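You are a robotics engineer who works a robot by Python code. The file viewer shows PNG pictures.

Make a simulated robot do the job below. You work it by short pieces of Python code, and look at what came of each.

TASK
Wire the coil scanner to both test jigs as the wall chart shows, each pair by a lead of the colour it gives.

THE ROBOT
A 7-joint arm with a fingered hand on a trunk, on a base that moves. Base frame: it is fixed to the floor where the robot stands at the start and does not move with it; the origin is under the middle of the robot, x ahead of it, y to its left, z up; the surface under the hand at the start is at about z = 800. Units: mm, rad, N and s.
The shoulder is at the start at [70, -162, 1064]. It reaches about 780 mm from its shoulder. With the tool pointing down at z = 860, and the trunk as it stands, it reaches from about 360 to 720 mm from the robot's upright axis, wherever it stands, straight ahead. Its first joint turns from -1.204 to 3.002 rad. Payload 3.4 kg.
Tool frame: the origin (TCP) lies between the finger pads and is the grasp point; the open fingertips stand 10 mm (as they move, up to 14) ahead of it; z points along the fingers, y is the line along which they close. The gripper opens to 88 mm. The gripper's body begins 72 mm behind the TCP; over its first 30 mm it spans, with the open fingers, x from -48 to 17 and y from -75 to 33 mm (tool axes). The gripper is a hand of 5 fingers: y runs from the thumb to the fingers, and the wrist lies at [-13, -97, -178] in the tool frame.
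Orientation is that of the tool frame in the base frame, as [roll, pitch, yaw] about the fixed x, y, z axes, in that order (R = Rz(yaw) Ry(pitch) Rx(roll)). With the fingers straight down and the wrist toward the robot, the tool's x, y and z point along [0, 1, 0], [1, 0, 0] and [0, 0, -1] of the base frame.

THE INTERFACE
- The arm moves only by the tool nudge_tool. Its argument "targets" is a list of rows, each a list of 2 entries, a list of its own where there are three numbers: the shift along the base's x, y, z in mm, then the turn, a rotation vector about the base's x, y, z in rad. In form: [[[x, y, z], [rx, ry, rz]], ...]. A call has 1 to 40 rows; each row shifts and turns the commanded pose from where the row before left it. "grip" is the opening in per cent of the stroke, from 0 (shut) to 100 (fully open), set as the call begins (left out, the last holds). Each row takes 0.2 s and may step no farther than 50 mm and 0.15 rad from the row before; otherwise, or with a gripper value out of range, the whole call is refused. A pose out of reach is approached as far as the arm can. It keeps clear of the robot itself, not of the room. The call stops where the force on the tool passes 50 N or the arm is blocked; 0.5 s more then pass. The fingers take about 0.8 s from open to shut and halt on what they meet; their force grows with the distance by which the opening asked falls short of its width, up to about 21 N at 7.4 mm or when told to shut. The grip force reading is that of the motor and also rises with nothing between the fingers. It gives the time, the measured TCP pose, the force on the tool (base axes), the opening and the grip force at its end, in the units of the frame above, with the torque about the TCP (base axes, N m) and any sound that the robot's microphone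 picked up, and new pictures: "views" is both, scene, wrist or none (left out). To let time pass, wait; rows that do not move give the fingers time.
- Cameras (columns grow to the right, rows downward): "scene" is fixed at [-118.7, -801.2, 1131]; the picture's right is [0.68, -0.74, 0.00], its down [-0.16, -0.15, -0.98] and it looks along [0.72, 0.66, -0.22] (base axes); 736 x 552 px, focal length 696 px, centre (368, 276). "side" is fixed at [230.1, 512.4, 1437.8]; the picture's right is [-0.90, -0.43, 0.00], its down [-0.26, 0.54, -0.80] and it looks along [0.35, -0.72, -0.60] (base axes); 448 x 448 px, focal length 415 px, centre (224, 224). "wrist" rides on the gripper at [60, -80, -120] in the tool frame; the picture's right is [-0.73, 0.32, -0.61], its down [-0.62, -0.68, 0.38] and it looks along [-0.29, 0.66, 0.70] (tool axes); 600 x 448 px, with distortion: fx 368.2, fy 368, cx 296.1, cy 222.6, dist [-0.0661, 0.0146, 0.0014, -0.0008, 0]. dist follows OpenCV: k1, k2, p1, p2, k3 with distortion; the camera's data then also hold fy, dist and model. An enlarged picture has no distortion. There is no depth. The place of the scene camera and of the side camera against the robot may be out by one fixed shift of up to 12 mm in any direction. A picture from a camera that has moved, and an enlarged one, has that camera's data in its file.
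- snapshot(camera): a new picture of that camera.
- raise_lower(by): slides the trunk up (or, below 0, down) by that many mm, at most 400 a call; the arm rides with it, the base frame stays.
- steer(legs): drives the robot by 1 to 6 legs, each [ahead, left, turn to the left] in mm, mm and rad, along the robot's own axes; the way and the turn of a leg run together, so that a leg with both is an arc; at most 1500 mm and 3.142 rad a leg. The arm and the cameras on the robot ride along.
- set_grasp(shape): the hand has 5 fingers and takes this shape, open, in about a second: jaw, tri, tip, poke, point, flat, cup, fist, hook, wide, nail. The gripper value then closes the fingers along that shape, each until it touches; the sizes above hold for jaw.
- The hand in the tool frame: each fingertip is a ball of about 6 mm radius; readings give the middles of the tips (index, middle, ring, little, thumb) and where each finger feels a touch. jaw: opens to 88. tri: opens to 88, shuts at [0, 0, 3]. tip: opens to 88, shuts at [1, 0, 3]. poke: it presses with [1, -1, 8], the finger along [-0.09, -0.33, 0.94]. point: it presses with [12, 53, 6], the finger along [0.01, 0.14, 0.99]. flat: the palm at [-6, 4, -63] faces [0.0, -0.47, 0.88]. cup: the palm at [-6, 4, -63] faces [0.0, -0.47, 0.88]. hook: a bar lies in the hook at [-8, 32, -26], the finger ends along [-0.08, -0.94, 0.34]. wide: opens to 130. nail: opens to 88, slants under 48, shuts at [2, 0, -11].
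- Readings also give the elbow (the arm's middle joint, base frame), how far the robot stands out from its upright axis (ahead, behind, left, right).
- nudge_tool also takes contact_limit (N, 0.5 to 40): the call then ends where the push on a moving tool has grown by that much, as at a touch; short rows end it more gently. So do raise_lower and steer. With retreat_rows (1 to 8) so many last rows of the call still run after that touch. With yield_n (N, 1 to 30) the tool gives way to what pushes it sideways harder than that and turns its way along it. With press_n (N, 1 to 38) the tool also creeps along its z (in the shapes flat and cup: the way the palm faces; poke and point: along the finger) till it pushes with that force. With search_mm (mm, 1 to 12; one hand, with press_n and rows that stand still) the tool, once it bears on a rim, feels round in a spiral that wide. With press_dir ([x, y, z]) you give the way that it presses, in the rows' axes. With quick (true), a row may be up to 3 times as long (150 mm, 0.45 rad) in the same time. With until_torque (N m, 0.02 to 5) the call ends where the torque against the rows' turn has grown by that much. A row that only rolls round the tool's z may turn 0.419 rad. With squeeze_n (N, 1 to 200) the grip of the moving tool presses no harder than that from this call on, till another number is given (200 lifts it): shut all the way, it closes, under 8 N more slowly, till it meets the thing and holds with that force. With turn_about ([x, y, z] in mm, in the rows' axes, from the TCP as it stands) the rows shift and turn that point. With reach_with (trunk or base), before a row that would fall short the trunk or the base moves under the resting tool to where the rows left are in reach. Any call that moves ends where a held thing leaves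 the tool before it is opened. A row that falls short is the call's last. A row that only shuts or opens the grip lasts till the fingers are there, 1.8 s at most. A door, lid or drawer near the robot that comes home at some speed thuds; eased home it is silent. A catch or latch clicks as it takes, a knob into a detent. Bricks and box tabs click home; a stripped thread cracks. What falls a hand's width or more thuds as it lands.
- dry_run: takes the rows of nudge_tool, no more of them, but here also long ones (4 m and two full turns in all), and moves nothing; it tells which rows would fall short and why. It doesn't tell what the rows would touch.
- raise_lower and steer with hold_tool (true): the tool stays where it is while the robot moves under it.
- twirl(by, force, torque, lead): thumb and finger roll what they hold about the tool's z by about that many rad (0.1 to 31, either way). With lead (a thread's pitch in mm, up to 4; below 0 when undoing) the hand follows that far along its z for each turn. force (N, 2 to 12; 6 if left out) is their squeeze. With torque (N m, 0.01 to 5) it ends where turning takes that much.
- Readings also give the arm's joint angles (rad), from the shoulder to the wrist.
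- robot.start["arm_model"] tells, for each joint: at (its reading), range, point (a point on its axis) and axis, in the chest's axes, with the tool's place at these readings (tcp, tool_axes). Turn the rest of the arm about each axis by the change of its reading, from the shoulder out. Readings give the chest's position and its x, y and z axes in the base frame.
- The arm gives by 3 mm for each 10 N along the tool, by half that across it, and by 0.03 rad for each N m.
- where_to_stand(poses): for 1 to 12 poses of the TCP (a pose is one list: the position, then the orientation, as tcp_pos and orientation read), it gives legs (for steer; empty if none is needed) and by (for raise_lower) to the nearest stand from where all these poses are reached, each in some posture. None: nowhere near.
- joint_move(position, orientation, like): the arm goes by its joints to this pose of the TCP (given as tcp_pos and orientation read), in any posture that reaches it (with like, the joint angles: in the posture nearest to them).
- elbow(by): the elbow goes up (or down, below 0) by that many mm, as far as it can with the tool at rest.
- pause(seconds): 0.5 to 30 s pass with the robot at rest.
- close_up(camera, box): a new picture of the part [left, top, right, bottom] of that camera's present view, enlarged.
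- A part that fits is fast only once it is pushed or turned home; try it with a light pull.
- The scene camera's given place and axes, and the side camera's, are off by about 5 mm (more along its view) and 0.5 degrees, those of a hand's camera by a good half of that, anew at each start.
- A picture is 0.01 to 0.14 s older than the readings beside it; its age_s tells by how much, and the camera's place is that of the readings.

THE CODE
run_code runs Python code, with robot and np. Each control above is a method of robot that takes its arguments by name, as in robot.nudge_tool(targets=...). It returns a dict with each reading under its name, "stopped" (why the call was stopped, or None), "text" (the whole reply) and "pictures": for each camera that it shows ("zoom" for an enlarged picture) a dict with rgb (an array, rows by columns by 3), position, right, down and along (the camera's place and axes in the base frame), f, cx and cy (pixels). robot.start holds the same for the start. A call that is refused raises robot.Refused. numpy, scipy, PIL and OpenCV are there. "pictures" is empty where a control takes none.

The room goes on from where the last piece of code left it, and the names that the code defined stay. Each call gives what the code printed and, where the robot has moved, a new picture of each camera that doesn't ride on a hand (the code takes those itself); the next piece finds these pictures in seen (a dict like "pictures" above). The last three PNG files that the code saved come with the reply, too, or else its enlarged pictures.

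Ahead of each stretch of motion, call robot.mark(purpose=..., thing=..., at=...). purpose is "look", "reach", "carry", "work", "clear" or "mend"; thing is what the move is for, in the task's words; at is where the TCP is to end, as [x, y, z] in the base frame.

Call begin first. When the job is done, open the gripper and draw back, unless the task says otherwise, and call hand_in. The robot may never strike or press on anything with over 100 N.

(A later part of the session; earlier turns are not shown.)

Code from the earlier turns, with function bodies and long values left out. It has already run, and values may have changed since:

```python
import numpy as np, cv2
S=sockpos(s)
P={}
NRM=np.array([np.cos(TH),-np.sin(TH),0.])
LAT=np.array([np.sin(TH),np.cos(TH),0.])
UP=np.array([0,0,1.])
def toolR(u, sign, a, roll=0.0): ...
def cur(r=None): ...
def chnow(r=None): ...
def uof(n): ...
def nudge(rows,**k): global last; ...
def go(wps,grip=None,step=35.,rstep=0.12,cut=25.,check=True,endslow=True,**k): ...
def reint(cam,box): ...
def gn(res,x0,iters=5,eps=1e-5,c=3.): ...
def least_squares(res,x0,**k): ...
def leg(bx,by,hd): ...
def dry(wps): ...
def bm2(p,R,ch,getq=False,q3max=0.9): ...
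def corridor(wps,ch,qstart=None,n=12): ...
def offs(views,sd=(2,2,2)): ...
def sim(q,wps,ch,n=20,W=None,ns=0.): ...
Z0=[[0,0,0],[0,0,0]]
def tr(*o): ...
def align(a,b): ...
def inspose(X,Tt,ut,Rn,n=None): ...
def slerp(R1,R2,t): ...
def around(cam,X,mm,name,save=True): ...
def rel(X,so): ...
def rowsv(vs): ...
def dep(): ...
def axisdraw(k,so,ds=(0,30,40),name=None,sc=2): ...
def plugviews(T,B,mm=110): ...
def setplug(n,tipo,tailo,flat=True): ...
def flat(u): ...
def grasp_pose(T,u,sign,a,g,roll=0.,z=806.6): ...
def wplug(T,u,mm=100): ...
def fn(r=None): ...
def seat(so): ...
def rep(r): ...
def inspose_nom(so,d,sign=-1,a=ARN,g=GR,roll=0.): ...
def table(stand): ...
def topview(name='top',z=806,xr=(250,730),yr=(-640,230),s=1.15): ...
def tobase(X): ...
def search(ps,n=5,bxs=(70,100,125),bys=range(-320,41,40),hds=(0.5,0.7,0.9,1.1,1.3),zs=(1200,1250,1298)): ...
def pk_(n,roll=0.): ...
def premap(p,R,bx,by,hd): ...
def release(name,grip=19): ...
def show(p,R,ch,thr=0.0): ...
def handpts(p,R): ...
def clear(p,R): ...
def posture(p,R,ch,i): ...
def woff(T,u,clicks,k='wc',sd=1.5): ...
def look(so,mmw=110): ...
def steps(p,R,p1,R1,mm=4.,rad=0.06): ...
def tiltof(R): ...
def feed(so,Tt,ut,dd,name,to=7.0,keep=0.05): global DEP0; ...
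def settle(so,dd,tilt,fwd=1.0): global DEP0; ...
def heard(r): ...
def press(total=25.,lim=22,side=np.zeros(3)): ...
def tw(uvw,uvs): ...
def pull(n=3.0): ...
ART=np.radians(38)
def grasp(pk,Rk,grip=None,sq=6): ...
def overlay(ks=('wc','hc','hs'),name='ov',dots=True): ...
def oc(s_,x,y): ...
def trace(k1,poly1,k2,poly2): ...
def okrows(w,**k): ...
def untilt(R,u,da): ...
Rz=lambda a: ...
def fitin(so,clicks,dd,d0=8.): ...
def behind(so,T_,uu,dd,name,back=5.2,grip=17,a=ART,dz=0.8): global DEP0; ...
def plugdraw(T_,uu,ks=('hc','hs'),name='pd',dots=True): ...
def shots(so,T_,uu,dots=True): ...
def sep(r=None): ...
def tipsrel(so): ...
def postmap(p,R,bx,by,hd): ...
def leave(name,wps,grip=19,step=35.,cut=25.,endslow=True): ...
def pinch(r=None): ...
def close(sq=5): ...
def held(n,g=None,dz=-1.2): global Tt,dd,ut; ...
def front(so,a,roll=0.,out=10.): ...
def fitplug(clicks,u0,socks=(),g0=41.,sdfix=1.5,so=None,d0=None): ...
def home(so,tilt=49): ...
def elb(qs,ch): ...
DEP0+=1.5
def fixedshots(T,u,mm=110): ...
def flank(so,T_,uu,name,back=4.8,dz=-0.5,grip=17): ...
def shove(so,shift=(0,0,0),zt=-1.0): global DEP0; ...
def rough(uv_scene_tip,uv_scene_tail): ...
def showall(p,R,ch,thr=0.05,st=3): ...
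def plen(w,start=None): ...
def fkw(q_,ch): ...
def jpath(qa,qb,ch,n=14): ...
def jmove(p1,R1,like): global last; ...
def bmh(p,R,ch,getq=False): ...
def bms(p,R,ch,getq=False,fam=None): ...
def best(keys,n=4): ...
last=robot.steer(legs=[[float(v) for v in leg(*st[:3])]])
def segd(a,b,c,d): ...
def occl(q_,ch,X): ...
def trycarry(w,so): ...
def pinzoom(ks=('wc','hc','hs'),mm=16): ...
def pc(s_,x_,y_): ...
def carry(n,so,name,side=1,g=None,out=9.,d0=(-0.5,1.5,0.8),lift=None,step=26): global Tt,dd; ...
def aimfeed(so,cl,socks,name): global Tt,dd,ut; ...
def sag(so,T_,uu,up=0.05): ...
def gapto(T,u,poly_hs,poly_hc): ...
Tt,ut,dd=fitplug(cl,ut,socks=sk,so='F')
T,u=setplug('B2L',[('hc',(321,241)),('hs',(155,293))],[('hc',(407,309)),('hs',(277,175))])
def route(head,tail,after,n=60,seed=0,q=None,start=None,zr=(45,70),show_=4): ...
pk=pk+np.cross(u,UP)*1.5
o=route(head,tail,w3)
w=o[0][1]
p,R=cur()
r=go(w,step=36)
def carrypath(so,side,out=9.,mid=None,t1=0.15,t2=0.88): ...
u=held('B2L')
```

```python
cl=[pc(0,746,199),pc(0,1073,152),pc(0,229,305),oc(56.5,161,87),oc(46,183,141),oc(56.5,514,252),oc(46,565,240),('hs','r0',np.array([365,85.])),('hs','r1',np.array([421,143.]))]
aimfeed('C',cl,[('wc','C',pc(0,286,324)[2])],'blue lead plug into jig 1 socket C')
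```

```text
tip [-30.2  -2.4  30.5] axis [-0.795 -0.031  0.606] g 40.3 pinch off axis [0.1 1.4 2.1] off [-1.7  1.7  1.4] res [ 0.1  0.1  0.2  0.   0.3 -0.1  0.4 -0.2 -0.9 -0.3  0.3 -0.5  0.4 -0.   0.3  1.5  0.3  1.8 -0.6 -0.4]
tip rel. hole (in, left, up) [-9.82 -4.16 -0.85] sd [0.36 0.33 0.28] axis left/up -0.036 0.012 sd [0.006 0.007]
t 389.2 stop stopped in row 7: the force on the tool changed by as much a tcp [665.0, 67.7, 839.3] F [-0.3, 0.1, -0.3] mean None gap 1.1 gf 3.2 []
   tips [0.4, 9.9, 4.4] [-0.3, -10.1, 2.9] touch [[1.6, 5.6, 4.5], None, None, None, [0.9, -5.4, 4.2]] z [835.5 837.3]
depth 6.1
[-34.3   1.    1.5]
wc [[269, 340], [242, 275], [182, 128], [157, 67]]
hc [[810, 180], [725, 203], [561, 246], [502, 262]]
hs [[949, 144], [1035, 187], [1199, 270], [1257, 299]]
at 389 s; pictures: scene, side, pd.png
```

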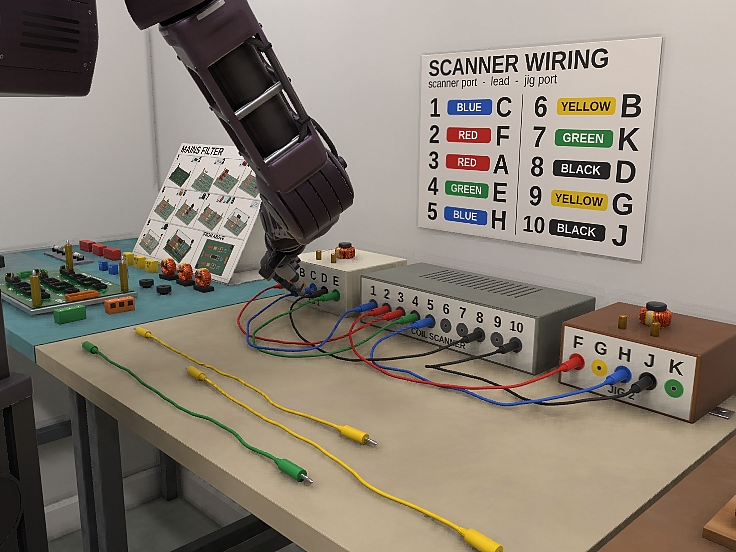

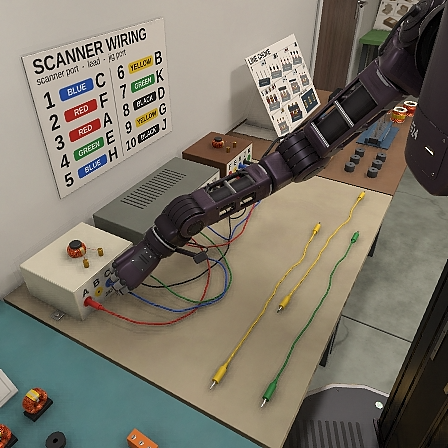

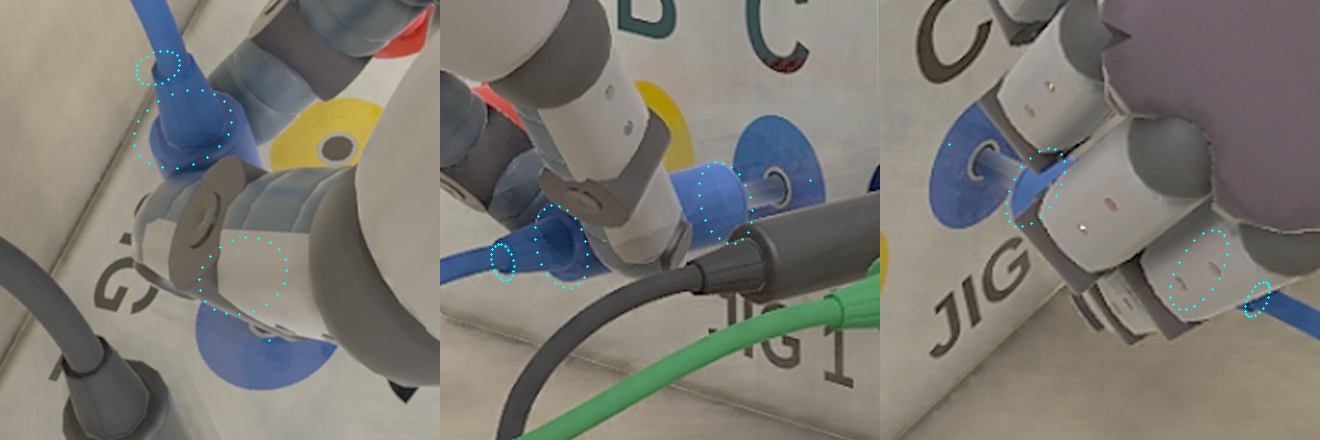

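```python
cl=[oc(56.5,172,68),oc(46,196,130),oc(16,719,202),oc(56.5,497,257),oc(46,557,243),oc(16,1040,192),oc(56.5,1260,300)]
T_,uu=sag('C',*fitin('C',cl,dd),up=0.06)
flank('C',T_,uu,'blue lead plug in jig 1 socket C',grip=16,back=5.2,dz=-0.7); shots('C',T_,uu)
```

```text
depth, left, up [5.371 0.001 0.017] res [-1.3 -1.  -2.2 -1.7  0.9 -0.8  0.6 -2.   0.1 -1.9 -0.7 -1.8 -0.2 -2.4  0.   0.1] shoulder [-40.62  -0.04  -0.67] boot [-44.62  -0.04  -0.74]
t 391.1 stop  tcp [654.0, 67.6, 835.9] F [-0.2, -0.6, -0.1] mean None gap 14.1 gf 0.1 []
   tips [-0.6, 13.3, 4.6] [0.3, -13.6, 2.4] touch None z [832.7 833.8]
err [ 0.2 -0.   1.7] tips [-45.2   0.1  -1.7] want [-45.75  -0.03  -3.44]
wc [[273, 338], [244, 274], [179, 129], [153, 70]]
hc [[810, 177], [725, 201], [561, 248], [502, 265]]
hs [[949, 142], [1035, 187], [1199, 271], [1257, 301]]
at 391 s; pictures: scene, side, pd.png
```

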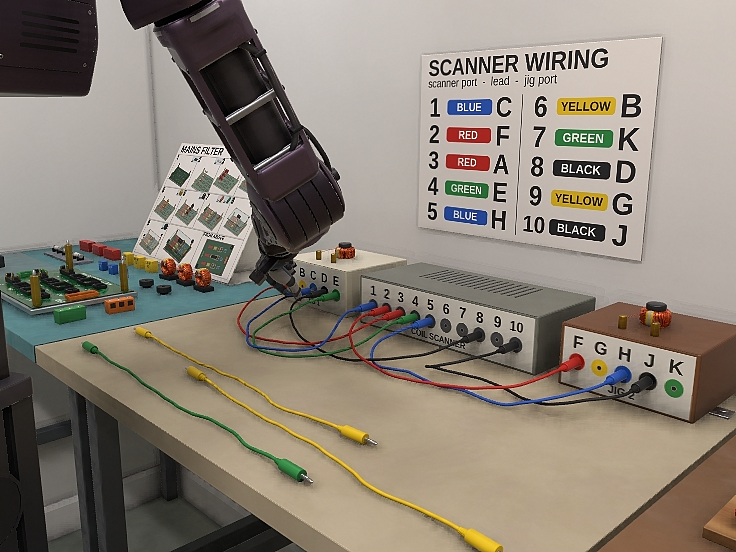

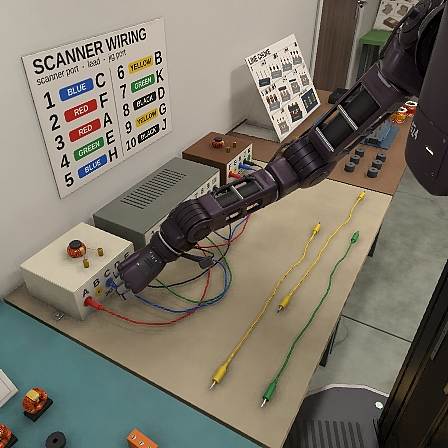

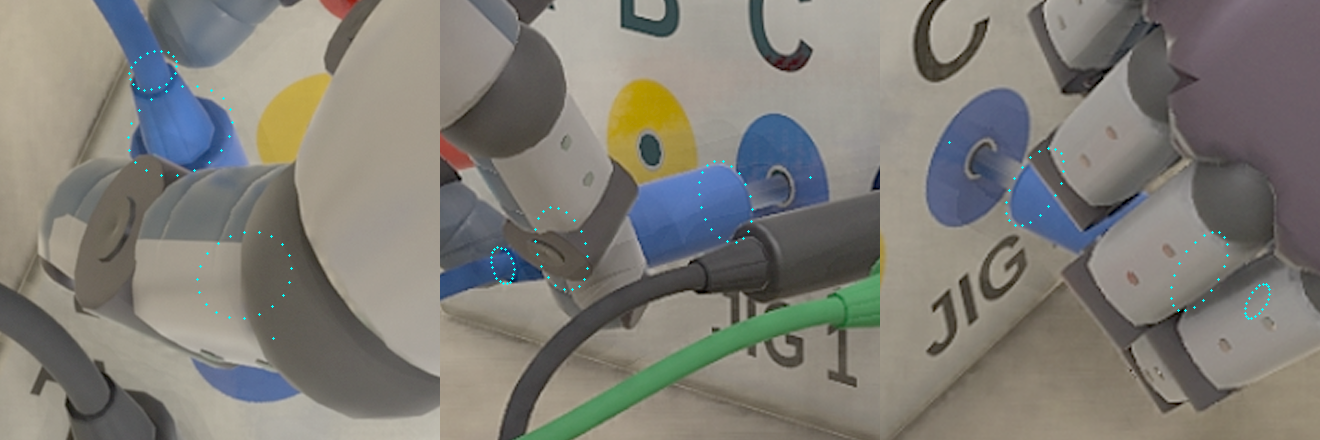

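```python
s_=shove('C',(0.2,-0.3,-1.5),zt=-0.6); seat('C')
plugviews(*P['Y1L'],mm=130)
```

```text
t 392.0 stop  tcp [653.6, 66.3, 833.9] F [0.4, 1.0, -0.2] mean None gap 0.0 gf 6.7 []
   tips [1.1, 3.6, 4.0] [0.3, -10.8, 2.7] touch [[-0.1, 1.3, 2.2], None, None, None, [-0.7, -5.1, 2.4]] z [830.1 831.6]
14.4 [-46.3  -4.7  -4.1]
t 394.3 stop stopped in row 6: the force on the tool changed by as much a tcp [662.9, 74.6, 834.3] F [-7.9, -0.2, -1.7] mean None gap 0.0 gf 7.6 []
   tips [2.1, 0.3, 3.0] [4.4, -9.0, 3.6] touch [[1.1, -1.5, -0.5], None, None, None, [1.7, -7.0, -0.8]] z [830.6 828.8]
9.3 [-39.6   3.5  -5.2] -7.9 False
hc [[315.0, 256.0], [434.0, 308.0]]
hs [[177.0, 306.0], [272.0, 152.0]]
at 394 s; pictures: scene, side, seat.png, hc.png, hs.png
```

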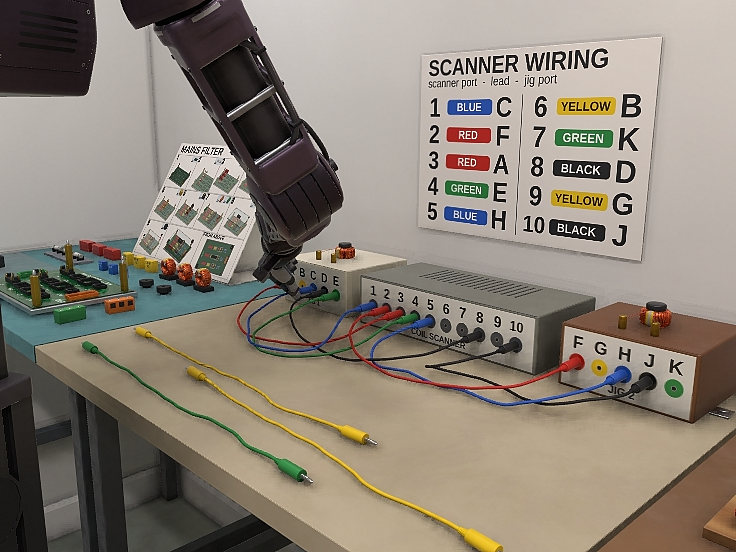

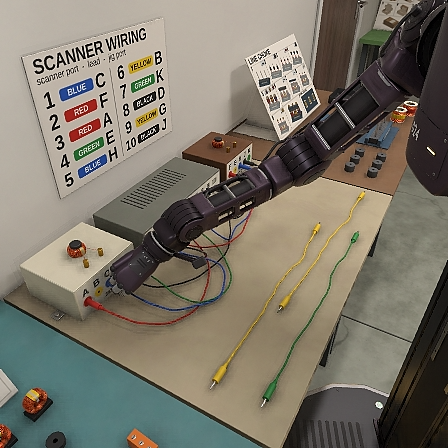

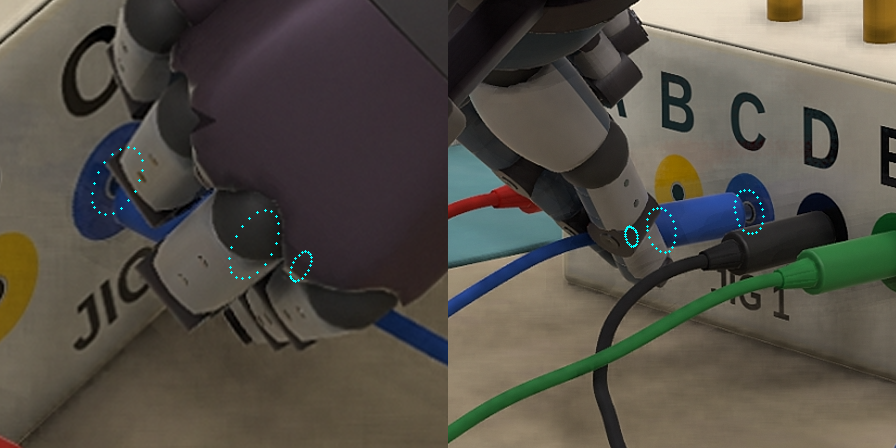

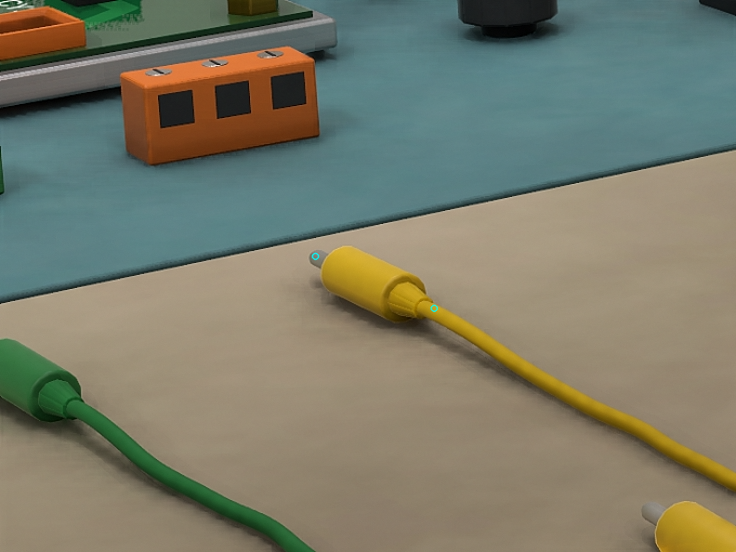

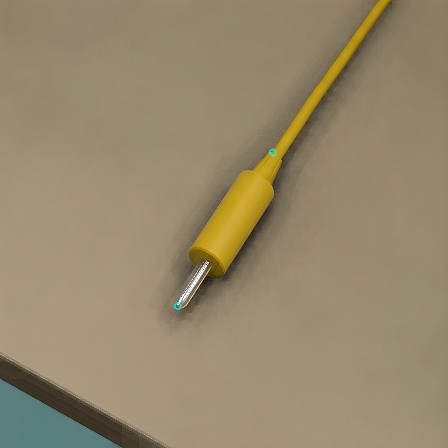

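```python
print(last['text'][:900]); shots('C',S['C']+NRM*11,NRM); p,R=cur(); print(rel(p+R@[0.2,-0.3,3.3]+dd,'C'))
```

```text
time: 394.3
tcp_pos: [662.9, 74.6, 834.3]
orientation: [3.139, 0.651, 3.073]
wrist_force: [-7.9, -0.2, -1.7]
ft_torque: [0.02, 0.0, -0.01]
finger_gap: 0.0
gripper_force: 7.6
shape: tip
fingertips: [[2.1, 0.3, 3.0], [-6.4, -2.1, -48.6], [-21.2, -3.9, -55.0], [-30.5, -5.4, -60.7], [4.4, -9.0, 3.6]]
touch: [[1.1, -1.5, -0.5], -, -, -, [1.7, -7.0, -0.8]]
joint angles: [0.546, 0.264, -0.833, 1.155, 0.333, -0.543, -0.595]
elbow: [406.1, -219.1, 1048.2]
joints allow a turn about the tool's z of: [0.698, -1.222]
trunk travel left (down, up): [-785.0, 155.0]
robot x, y, heading: [94.6, -107.5, 0.397]
stands out: [614.0, 261.0, 261.0, 299.0]
chest position: [94.7, -108.7, 1298.8]
chest axes: [[0.9221, 0.3871, 0.0008], [-0.3871, 0.9221, 0.0005], [-0.0006, -0.0008, 1.0]]
stopped in row 6: the force on the tool changed by as much as was asked; the commanded pose now lies on the row's line, as far alo
wc [[266, 335], [241, 273], [185, 130], [161, 71]]
hc [[810, 188], [725, 206], [561, 241], [502, 253]]
hs [[950, 150], [1035, 190], [1199, 266], [1257, 293]]
[-37.2    7.55  -3.38]
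at 394 s; pictures: pd.png
```

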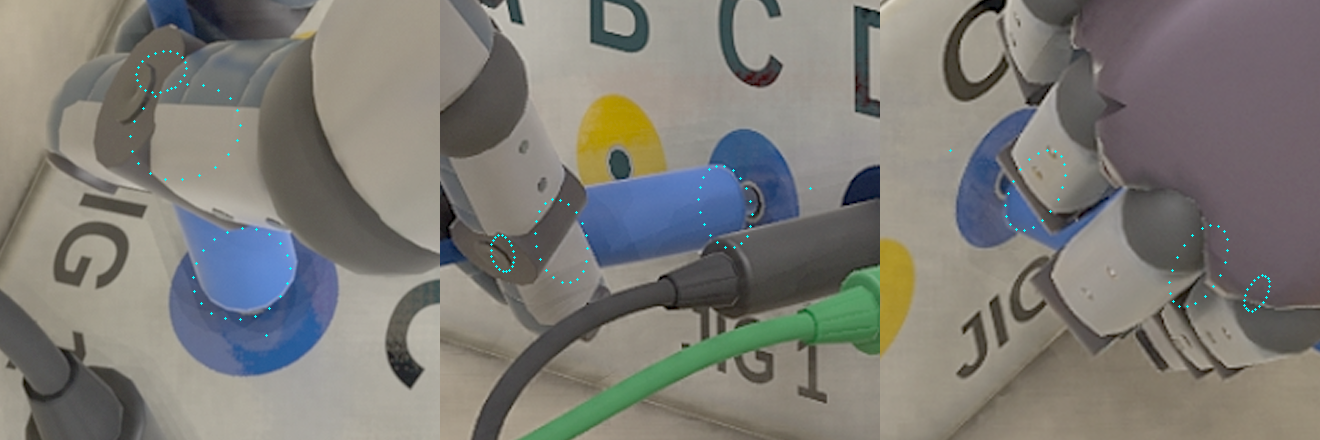

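```python
def ctrrel(so): p,R=cur(); return rel(p+R@np.array([0.3,-0.3,3.4])+dd,so).round(1)
def shove(so,shift=(0,0,0),zt=-0.8):
    global DEP0
    v=shift[0]*NRM+shift[1]*LAT+shift[2]*UP
    r=nudge([[v.round(2).tolist(),[0,0,0]],Z0],grip=0,squeeze_n=7); rep(r); print(sep(),tipsrel(so),ctrrel(so))
    if not (r['touch'] and r['touch'][0] and r['touch'][4] and sep()>11.0): print('NO HOLD'); return False
    e=ctrrel(so); L=(-31.3-e[0])+8.0; c_=-LAT*np.clip(e[1]*0.7,-2,2)+UP*np.clip(zt-e[2],-2,3.5)
    r=nudge(rowsv([NRM*L/6+c_*0.5]*2+[NRM*L/6]*4),contact_limit=22); rep(r); print(sep(),ctrrel(so),fn(),heard(r))
    DEP0=cur()[0]@NRM-16
    if heard(r): pull(2.5); return True
    return False
p,R=cur(); R1=toolR(NRM,-1,ART); G=S['C']-40.5*NRM+0.3*LAT-1.8*UP-dd; p1=G-R1@np.array([0.2,-0.3,3.3])
robot.mark(purpose='mend',thing='blue lead plug in jig 1 socket C',at=p1.round(1).tolist())
# the commanded pose still leads the measured one by the push, about 8 N
back=-NRM*4.0
r=nudge(steps(p,R,p1+back,R1,3.5,0.05)+[Z0],grip=16); rep(r); print(ctrrel('C'))
shots('C',S['C']+NRM*11,NRM+UP*0.02)
```

```text
t 395.6 stop  tcp [661.4, 66.7, 836.4] F [0.0, -0.5, -0.2] mean None gap 14.7 gf 0.1 []
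   tips [0.3, 12.8, 3.1] [-0.4, -13.1, 1.9] touch None z [833.7 835.2]
[-38.2  -0.4  -1.4]
wc [[266, 338], [241, 274], [185, 129], [161, 70]]
hc [[810, 185], [725, 205], [561, 243], [502, 257]]
hs [[950, 148], [1035, 189], [1199, 268], [1257, 296]]
at 396 s; pictures: scene, side, pd.png
```

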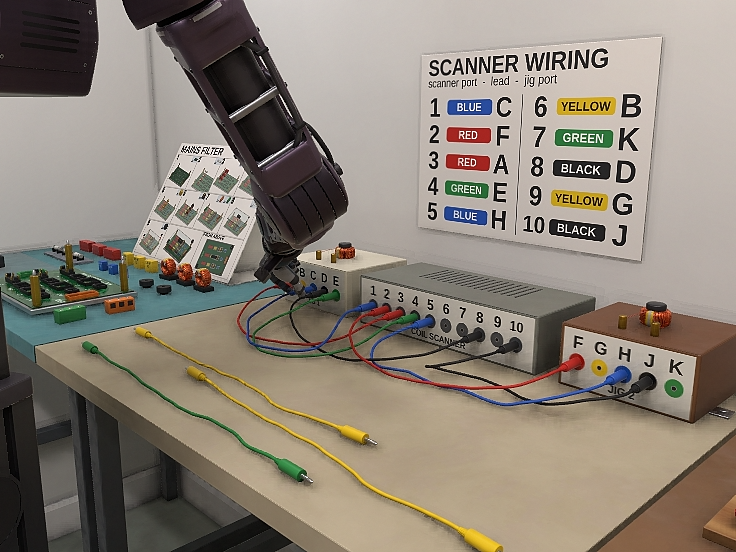

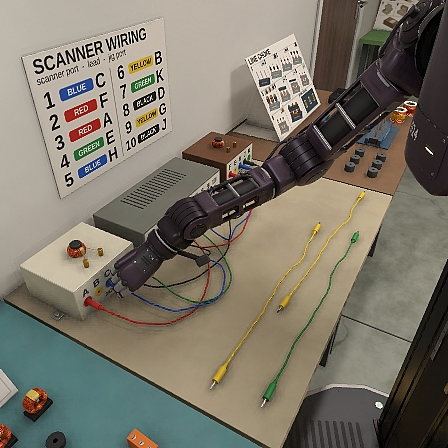

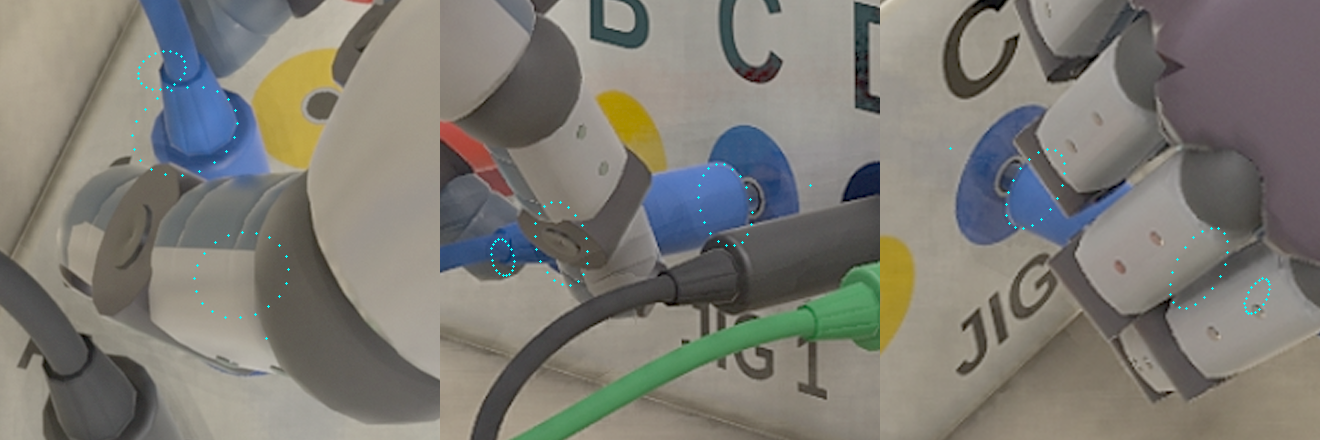

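```python
robot.mark(purpose='work',thing='blue lead plug in jig 1 socket C',at=(cur()[0]+NRM*7).round(1).tolist())
s_=shove('C',(-0.4,0.2,0.8),zt=-0.3); seat('C')
```

```text
t 396.9 stop  tcp [660.4, 67.3, 837.6] F [-0.8, 0.0, -0.1] mean None gap 3.7 gf 3.3 []
   tips [1.3, 7.2, 2.5] [0.3, -8.3, 1.7] touch [[-1.5, 4.6, 2.3], None, None, None, [-2.8, -4.5, 2.5]] z [834.8 836.1]
15.5 [-40.4  -0.2   0.5] [-39.2   0.1  -0.2]
t 398.4 stop  tcp [667.8, 67.3, 836.8] F [-12.8, 0.9, -0.1] mean None gap 3.3 gf 7.3 ['heard: snap']
   tips [1.2, 5.6, 2.7] [0.9, -8.3, 1.7] touch [[-0.9, 3.4, 3.4], None, None, None, [-0.3, -3.5, 2.8]] z [833.9 834.9]
13.9 [-31.8   0.6  -1. ] -12.8 True
t 400.7 stop  tcp [663.3, 67.0, 836.7] F [3.1, -0.5, 0.2] mean [1.08, 0.55, 0.11] gap 1.6 gf 6.9 []
   tips [2.2, 5.6, 2.6] [-1.1, -7.1, 1.6] touch [[-1.4, 3.2, 1.5], None, None, None, [-2.2, -2.0, 1.9]] z [833.3 836.1]
pull 3.1 depth 11.5
at 401 s; pictures: scene, side, seat.png
```

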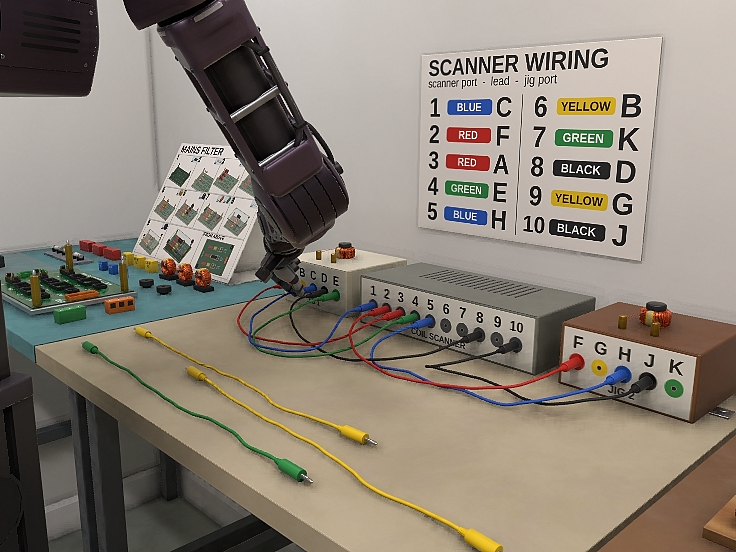

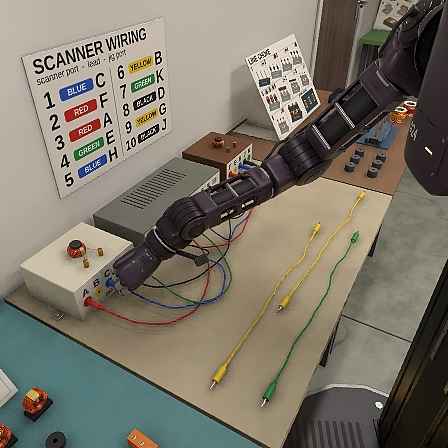

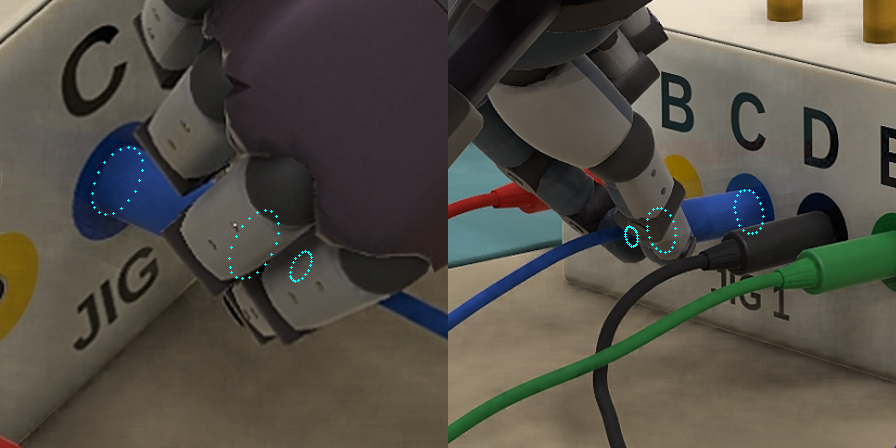

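```python
for nm,T_,u_ in (('R dragged',(410,-270),(-0.45,-0.9)),('R dragged2',(420,-260),(-0.3,-0.95)),('R as is',(376,-372),(-0.05,-1)),('L dragged',(425,110),(-0.35,0.94)),('L as is',(413,170),(0.05,1))):
    pp=grasp_pose(np.r_[T_,806.5],np.r_[u_,0],-1,ART,41); m,q_=bms(*pp,chnow(),True); print(nm,round(m,2),q_.round(2))
A_,B_=rough((377,445),(336,427)); print(A_,B_); plugviews(A_,B_,mm=110)
```

```text
R dragged -0.1 [ 1.24  0.26 -2.67  1.8   1.1  -1.47  2.61]
R dragged2 -0.13 [ 1.23  0.2  -2.69  1.83  1.02 -1.5   2.59]
R as is 0.2 [-0.73  0.21 -0.1   2.05 -0.84 -1.21  0.72]
L dragged 0.07 [ 0.84  0.24 -1.48  0.89  1.96 -1.32 -2.93]
L as is 0.51 [ 0.77  0.28 -1.5   1.17  1.91 -0.87 -2.5 ]
[ 374.062 -371.347  806.5  ] [ 375.697 -311.315  806.5  ]
hc [[508.0, 338.0], [241.0, 221.0]]
hs [[252.0, 186.0], [205.0, 269.0]]
at 401 s; pictures: hc.png, hs.png
```

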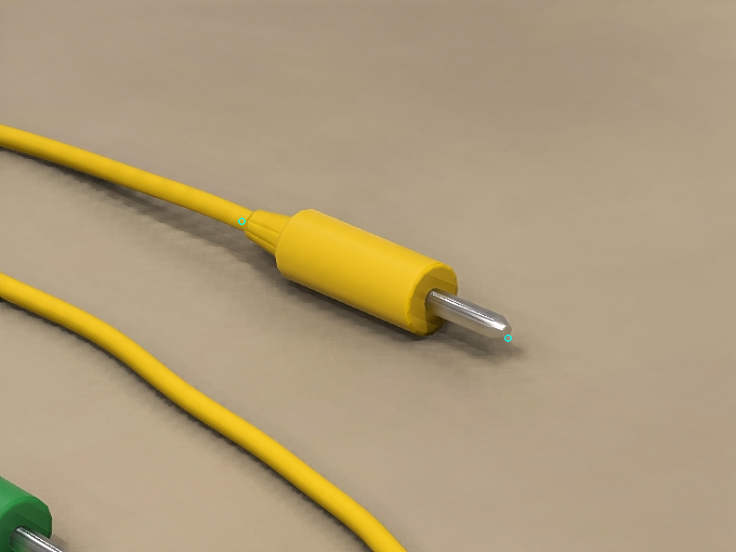

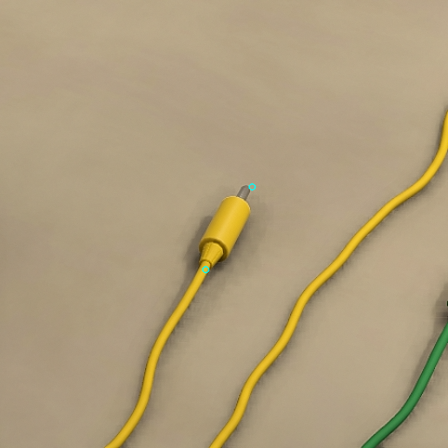

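```python
T,u=setplug('Y1R',[('hc',(512,331)),('hs',(247,186))],[('hc',(249,223)),('hs',(206,264))]); u=flat(u); print(u)
pk,Rk=grasp_pose(T,u,-1,ART,41,0,807.3); print(bms(pk,Rk,chnow(),True))
p,R=cur(); p4,R4_=inspose_nom('6',-10,a=ART,g=41); p5,_=inspose_nom('6',18,a=ART,g=41)
head=[(p-NRM*6+UP*16,R),(p-NRM*42+UP*40-LAT*8,R)]; tail=[(pk+[6,10,38],slerp(R,untilt(Rk,u,0.08),0.98)),(pk+[0,0,3.5],Rk)]
w3=[(pk+[0,0,14],Rk),(pk+[20,10,48],slerp(Rk,R4_,0.15)),(p4-NRM*52+UP*22,slerp(Rk,R4_,0.88)),(p4,R4_),(p5,R4_)]
o=route(head,tail,w3,show_=6)
```

```text
Y1R [ 375.8 -370.6  806.7] [0.1 0.1] [ 375.8 -313.4  807. ] [0.4 0.4] len 57.3
[-0. -1.  0.]
(np.float64(0.2392612470053841), array([-0.757,  0.228, -0.108,  2.058, -0.851, -1.174,  0.719]))
19.8 14.2 555 0.23 [-0.77  0.18 -0.07  2.07 -0.86 -1.14  0.67] [ 0.43  1.13 -1.18  1.49  0.26 -0.   -0.05] True
19.8 14.2 557 0.23 [-0.77  0.18 -0.07  2.07 -0.86 -1.14  0.67] [ 0.43  1.13 -1.18  1.49  0.26 -0.   -0.05] True
19.8 14.3 551 0.22 [-0.76  0.2  -0.08  2.07 -0.85 -1.15  0.68] [ 0.43  1.13 -1.18  1.49  0.24 -0.   -0.04] True
19.8 14.3 550 0.25 [-0.77  0.13 -0.03  2.07 -0.86 -1.09  0.62] [ 0.43  1.13 -1.18  1.49  0.3  -0.   -0.09] True
19.9 14.4 551 0.03 [-0.76  0.27 -0.14  2.07 -0.84 -1.21  0.74] [ 0.43  1.13 -1.18  1.49  0.19 -0.    0.02] True
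19.9 14.2 572 0.23 [-0.77  0.18 -0.07  2.07 -0.85 -1.14  0.67] [ 0.43  1.13 -1.18  1.49  0.25 -0.   -0.05] True
at 401 s; pictures: scene, side
```

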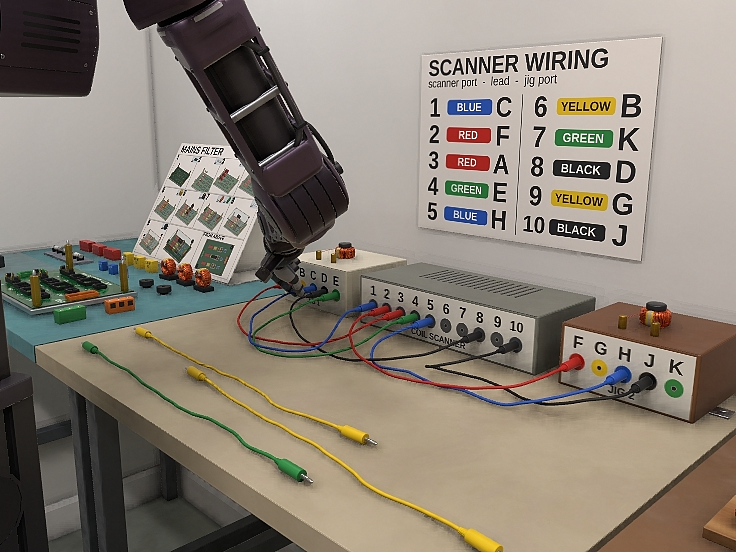

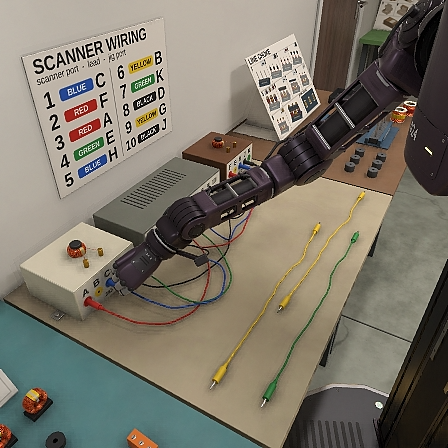

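```python
w=o[0][1]; print(elb(o[0][2],chnow())[:,2].min())
release('blue lead plug in jig 1 socket C',grip=18)
p,R=cur(); w[0]=(p-NRM*6+UP*16,R)
robot.mark(purpose='reach',thing='first yellow lead, right plug',at=pk.round(1).tolist())
r=go(w,step=38); rep(r); print(r['joint angles'],r['elbow'])
seat('C'); wplug(T,u); fixedshots(T,u)
```

```text
1005.3905576397812
t 402.0 stop  tcp [663.0, 66.7, 838.6] F [-0.1, 0.7, 0.4] mean [0.94, 0.18, -0.77] gap 19.3 gf 0.0 []
   tips [-0.2, 14.1, 3.2] [-0.4, -14.7, 2.5] touch None z [836.2 836.9]
go 18 rows; err [-1.2 -2.3 -1.9] [-0.005 -0.     0.002]  t 406.8 stop None tcp [374.5, -330.2, 811.4] F [-0.7, 0.5, 1.2] gap 19.3 gf 0.1
t 406.8 stop  tcp [374.5, -330.2, 811.4] F [-0.7, 0.5, 1.2] mean None gap 19.3 gf 0.1 []
   tips [-0.2, 14.1, 3.2] [-0.4, -14.7, 2.5] touch None z [809.  809.7]
[-0.756, 0.218, -0.101, 2.065, -0.855, -1.173, 0.702] [74.5, -362.3, 1063.4]
[[333.0, 307.0], [316.0, 260.0], [277.0, 154.0], [261.0, 112.0]]
at 407 s; pictures: scene, side, seat.png, wc.png, fx.png
```

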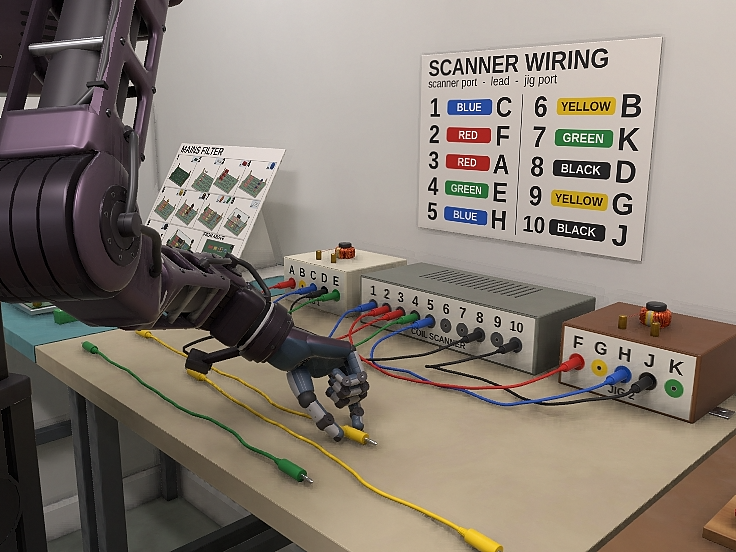

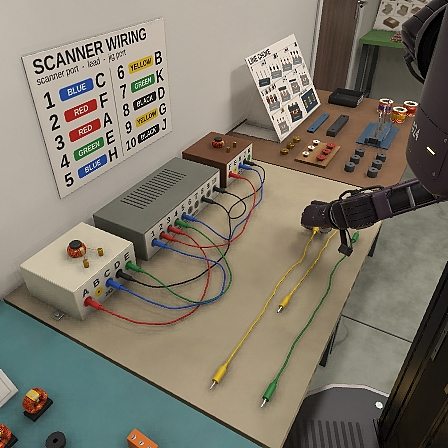

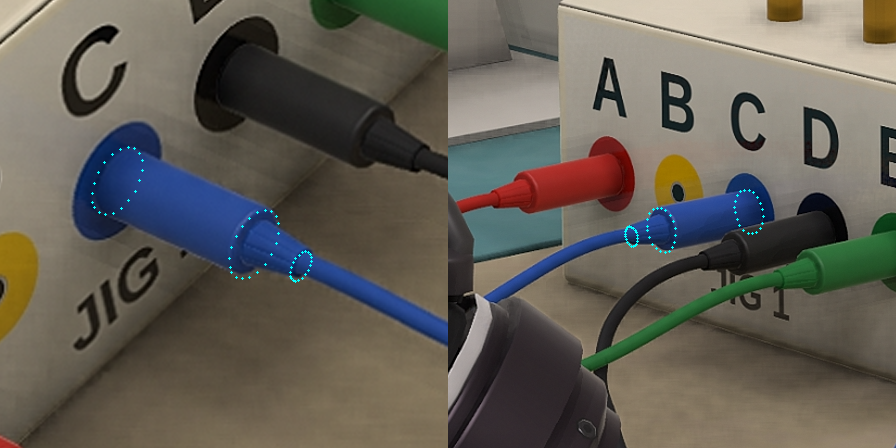

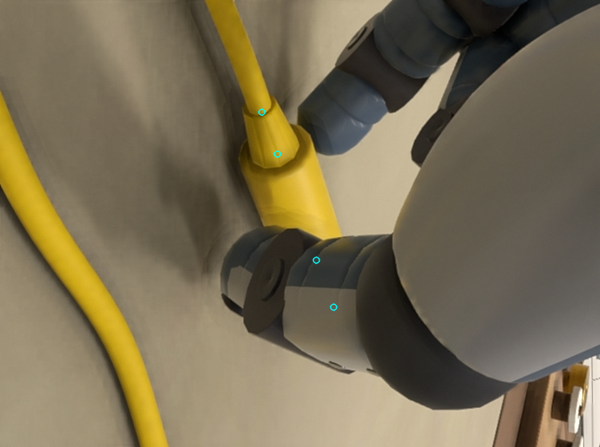

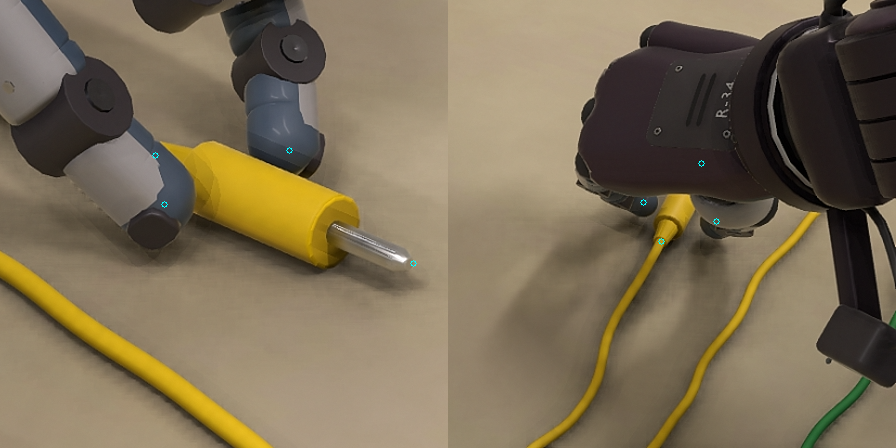

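```python
ok=close(6)
if ok: carry('Y1R','6','yellow lead plug to scanner port 6',side=-0.4,out=10)
```

```text
t 407.9 stop  tcp [377.0, -328.4, 809.9] F [1.5, -1.0, 3.6] mean [0.28, -0.41, 2.35] gap 19.3 gf 6.9 []
   tips [1.1, 10.5, 2.6] [0.1, -11.0, 0.5] touch [[2.2, 9.0, 6.3], None, None, None, [0.2, -5.7, 2.2]] z [807.2 809.4]
t 408.8 stop  tcp [376.9, -328.2, 809.9] F [1.4, -0.5, 3.7] mean [1.09, -0.29, 2.87] gap 16.8 gf 5.7 []
   tips [0.5, 10.4, 1.8] [0.1, -11.0, 0.5] touch [[2.2, 8.7, 5.3], None, None, None, [0.8, -5.1, 1.9]] z [808.2 809.4]
grasp ok True sep 21.4
g 41.9 [-32.   -0.2  27.9] [-0.784 -0.005  0.621]
True end [ 0.25  1.13 -1.    1.58  0.12 -0.05  0.01] marg 0.22 elbow [ 375. -460. 1155.] min z 1059.0 sight [45, 163]
go 17 rows; err [ 0.  -0.2 -2.4] [-0.001  0.    -0.007]  t 413.5 stop None tcp [628.1, -231.7, 837.1] F [-0.1, -0.2, 0.2] gap 9.3 gf 2.9
t 413.5 stop  tcp [628.1, -231.7, 837.1] F [-0.1, -0.2, 0.2] mean None gap 9.3 gf 2.9 []
   tips [1.4, 9.3, 3.4] [0.4, -11.7, 2.5] touch [[1.0, 6.4, 4.0], None, None, None, [0.9, -5.6, 4.4]] z [833.6 834.9]
[0.215, 1.126, -0.963, 1.593, 0.136, -0.072, -0.017] 21.0
wc pred tip/front/rear/tail [[294.0, 261.0], [277.0, 216.0], [240.0, 113.0], [226.0, 72.0]] socket [[320.0, 279.0]]
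hc pred tip/front/rear/tail [[414.0, 281.0], [366.0, 296.0], [273.0, 325.0], [241.0, 334.0]] socket [[435.0, 257.0]]
hs pred tip/front/rear/tail [[203.0, 220.0], [237.0, 232.0], [304.0, 255.0], [326.0, 262.0]] socket [[180.0, 209.0]]
wc [[235, 263], [193, 144]]
hc [[714, 204], [569, 248]]
hs [[1031, 196], [1216, 260]]
wc tip/front/rear/tail in overlay [[252, 309], [232, 254], [187, 130], [169, 78]]
hc tip/front/rear/tail in overlay [[770, 186], [700, 208], [565, 249], [516, 264]]
hs tip/front/rear/tail in overlay [[984, 180], [1058, 205], [1199, 254], [1250, 272]]
at 414 s; pictures: scene, side, hs.png, pin.png, ov.png
```

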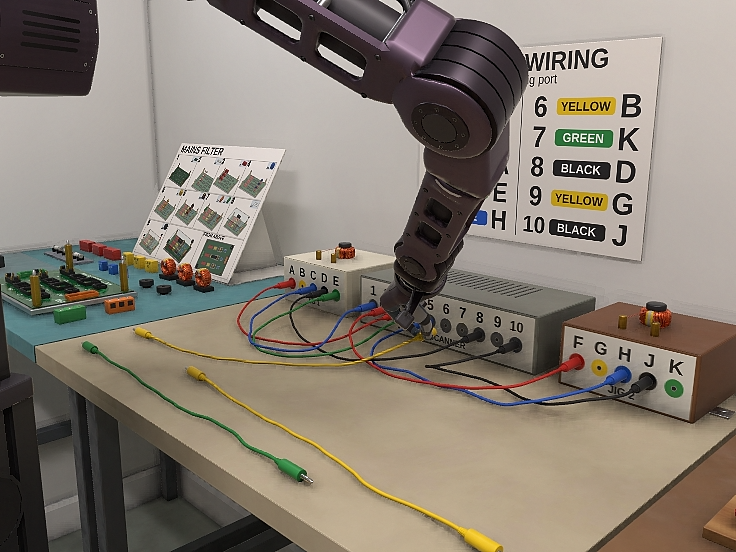

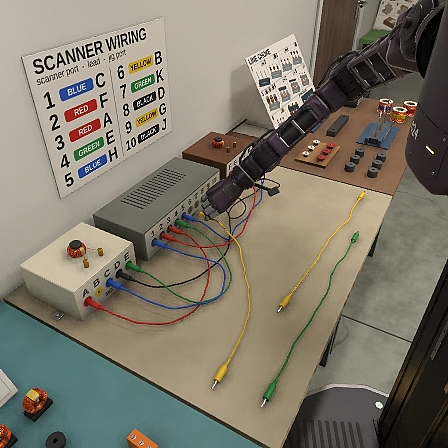

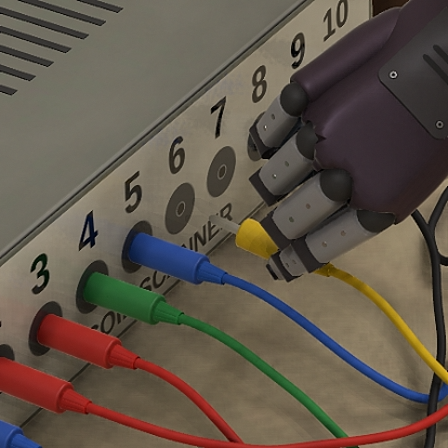

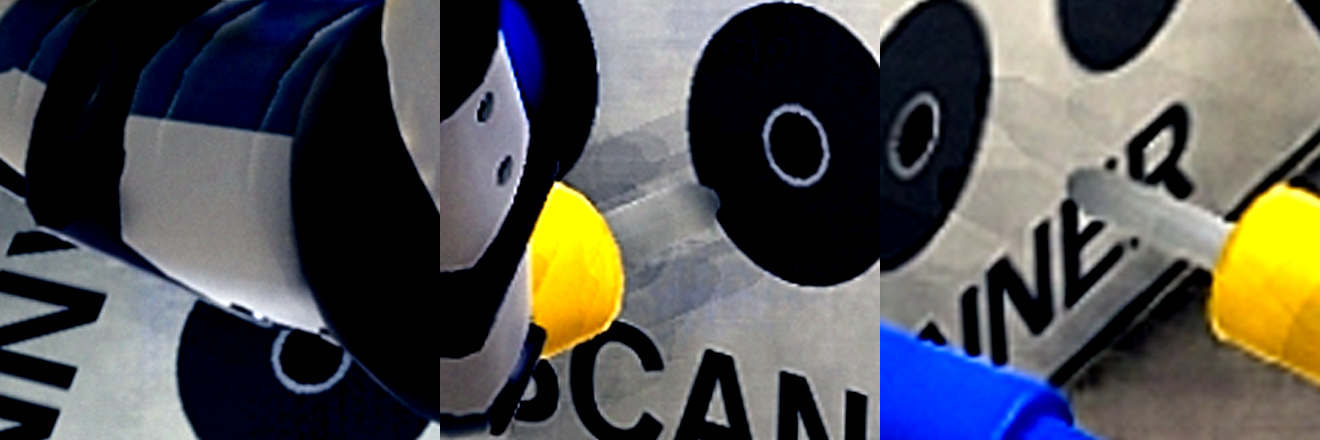

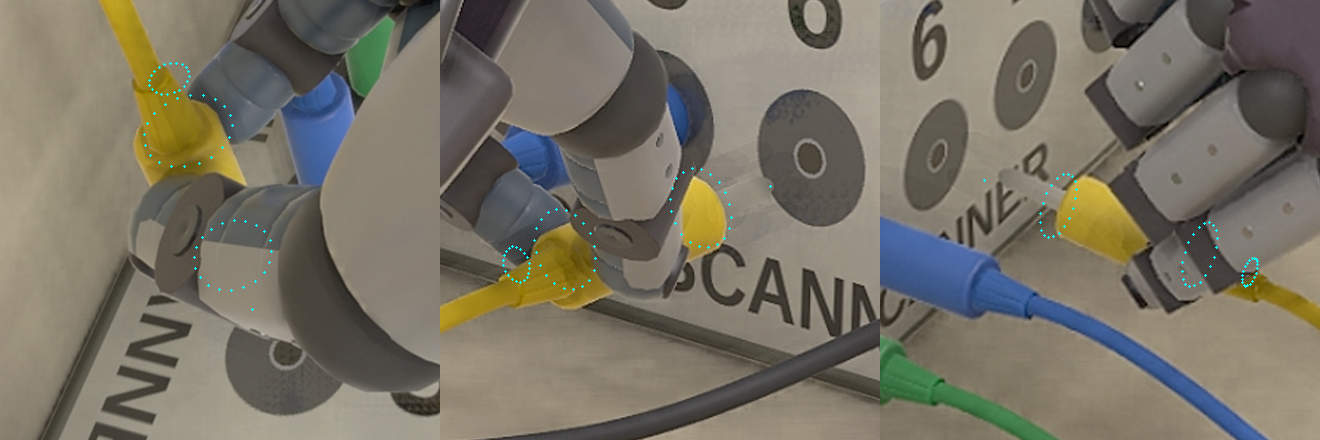

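```python
cl=[pc(0,719,198),pc(0,1066,181),oc(56.5,154,90),oc(46,179,141),oc(56.5,520,291),oc(46,566,268),oc(56.5,1258,287),('hs','r0',np.array([394,75.])),('hs','r1',np.array([441,124.]))]
aimfeed('6',cl,[('wc','6',pc(0,311,356)[2])],'yellow lead plug into scanner port 6')
```

```text
tip [-32.9  -1.9  27.9] axis [-0.828 -0.009  0.56 ] g 42.0 pinch off axis [-0.   0.7  0.9] off [-2.4  1.8 -0.6] res [ 0.1 -0.1 -1.3 -0.3 -0.3 -0.2 -0.6  0.4 -1.2 -1.   0.1  0.3  0.2 -0.8  0.3  3.1  0.2  3.2  0.1 -1.7]
tip rel. hole (in, left, up) [-11.2   -1.99  -1.32] sd [0.33 0.4  0.32] axis left/up -0.01 0.076 sd [0.007 0.008]
t 415.7 stop  tcp [644.6, -230.7, 841.4] F [-2.9, 0.2, -0.2] mean None gap 9.2 gf 4.0 []
   tips [0.9, 9.4, 2.7] [0.3, -9.6, 2.1] touch [[2.5, 5.9, 3.9], None, None, None, [1.7, -6.2, 3.4]] z [838.7 839.5]
depth 5.2
[-37.    2.    2.2]
wc [[276, 339], [246, 274], [177, 129], [148, 69]]
hc [[805, 166], [723, 197], [564, 256], [507, 277]]
hs [[946, 161], [1034, 195], [1201, 259], [1260, 281]]
at 416 s; pictures: scene, side, pd.png
```

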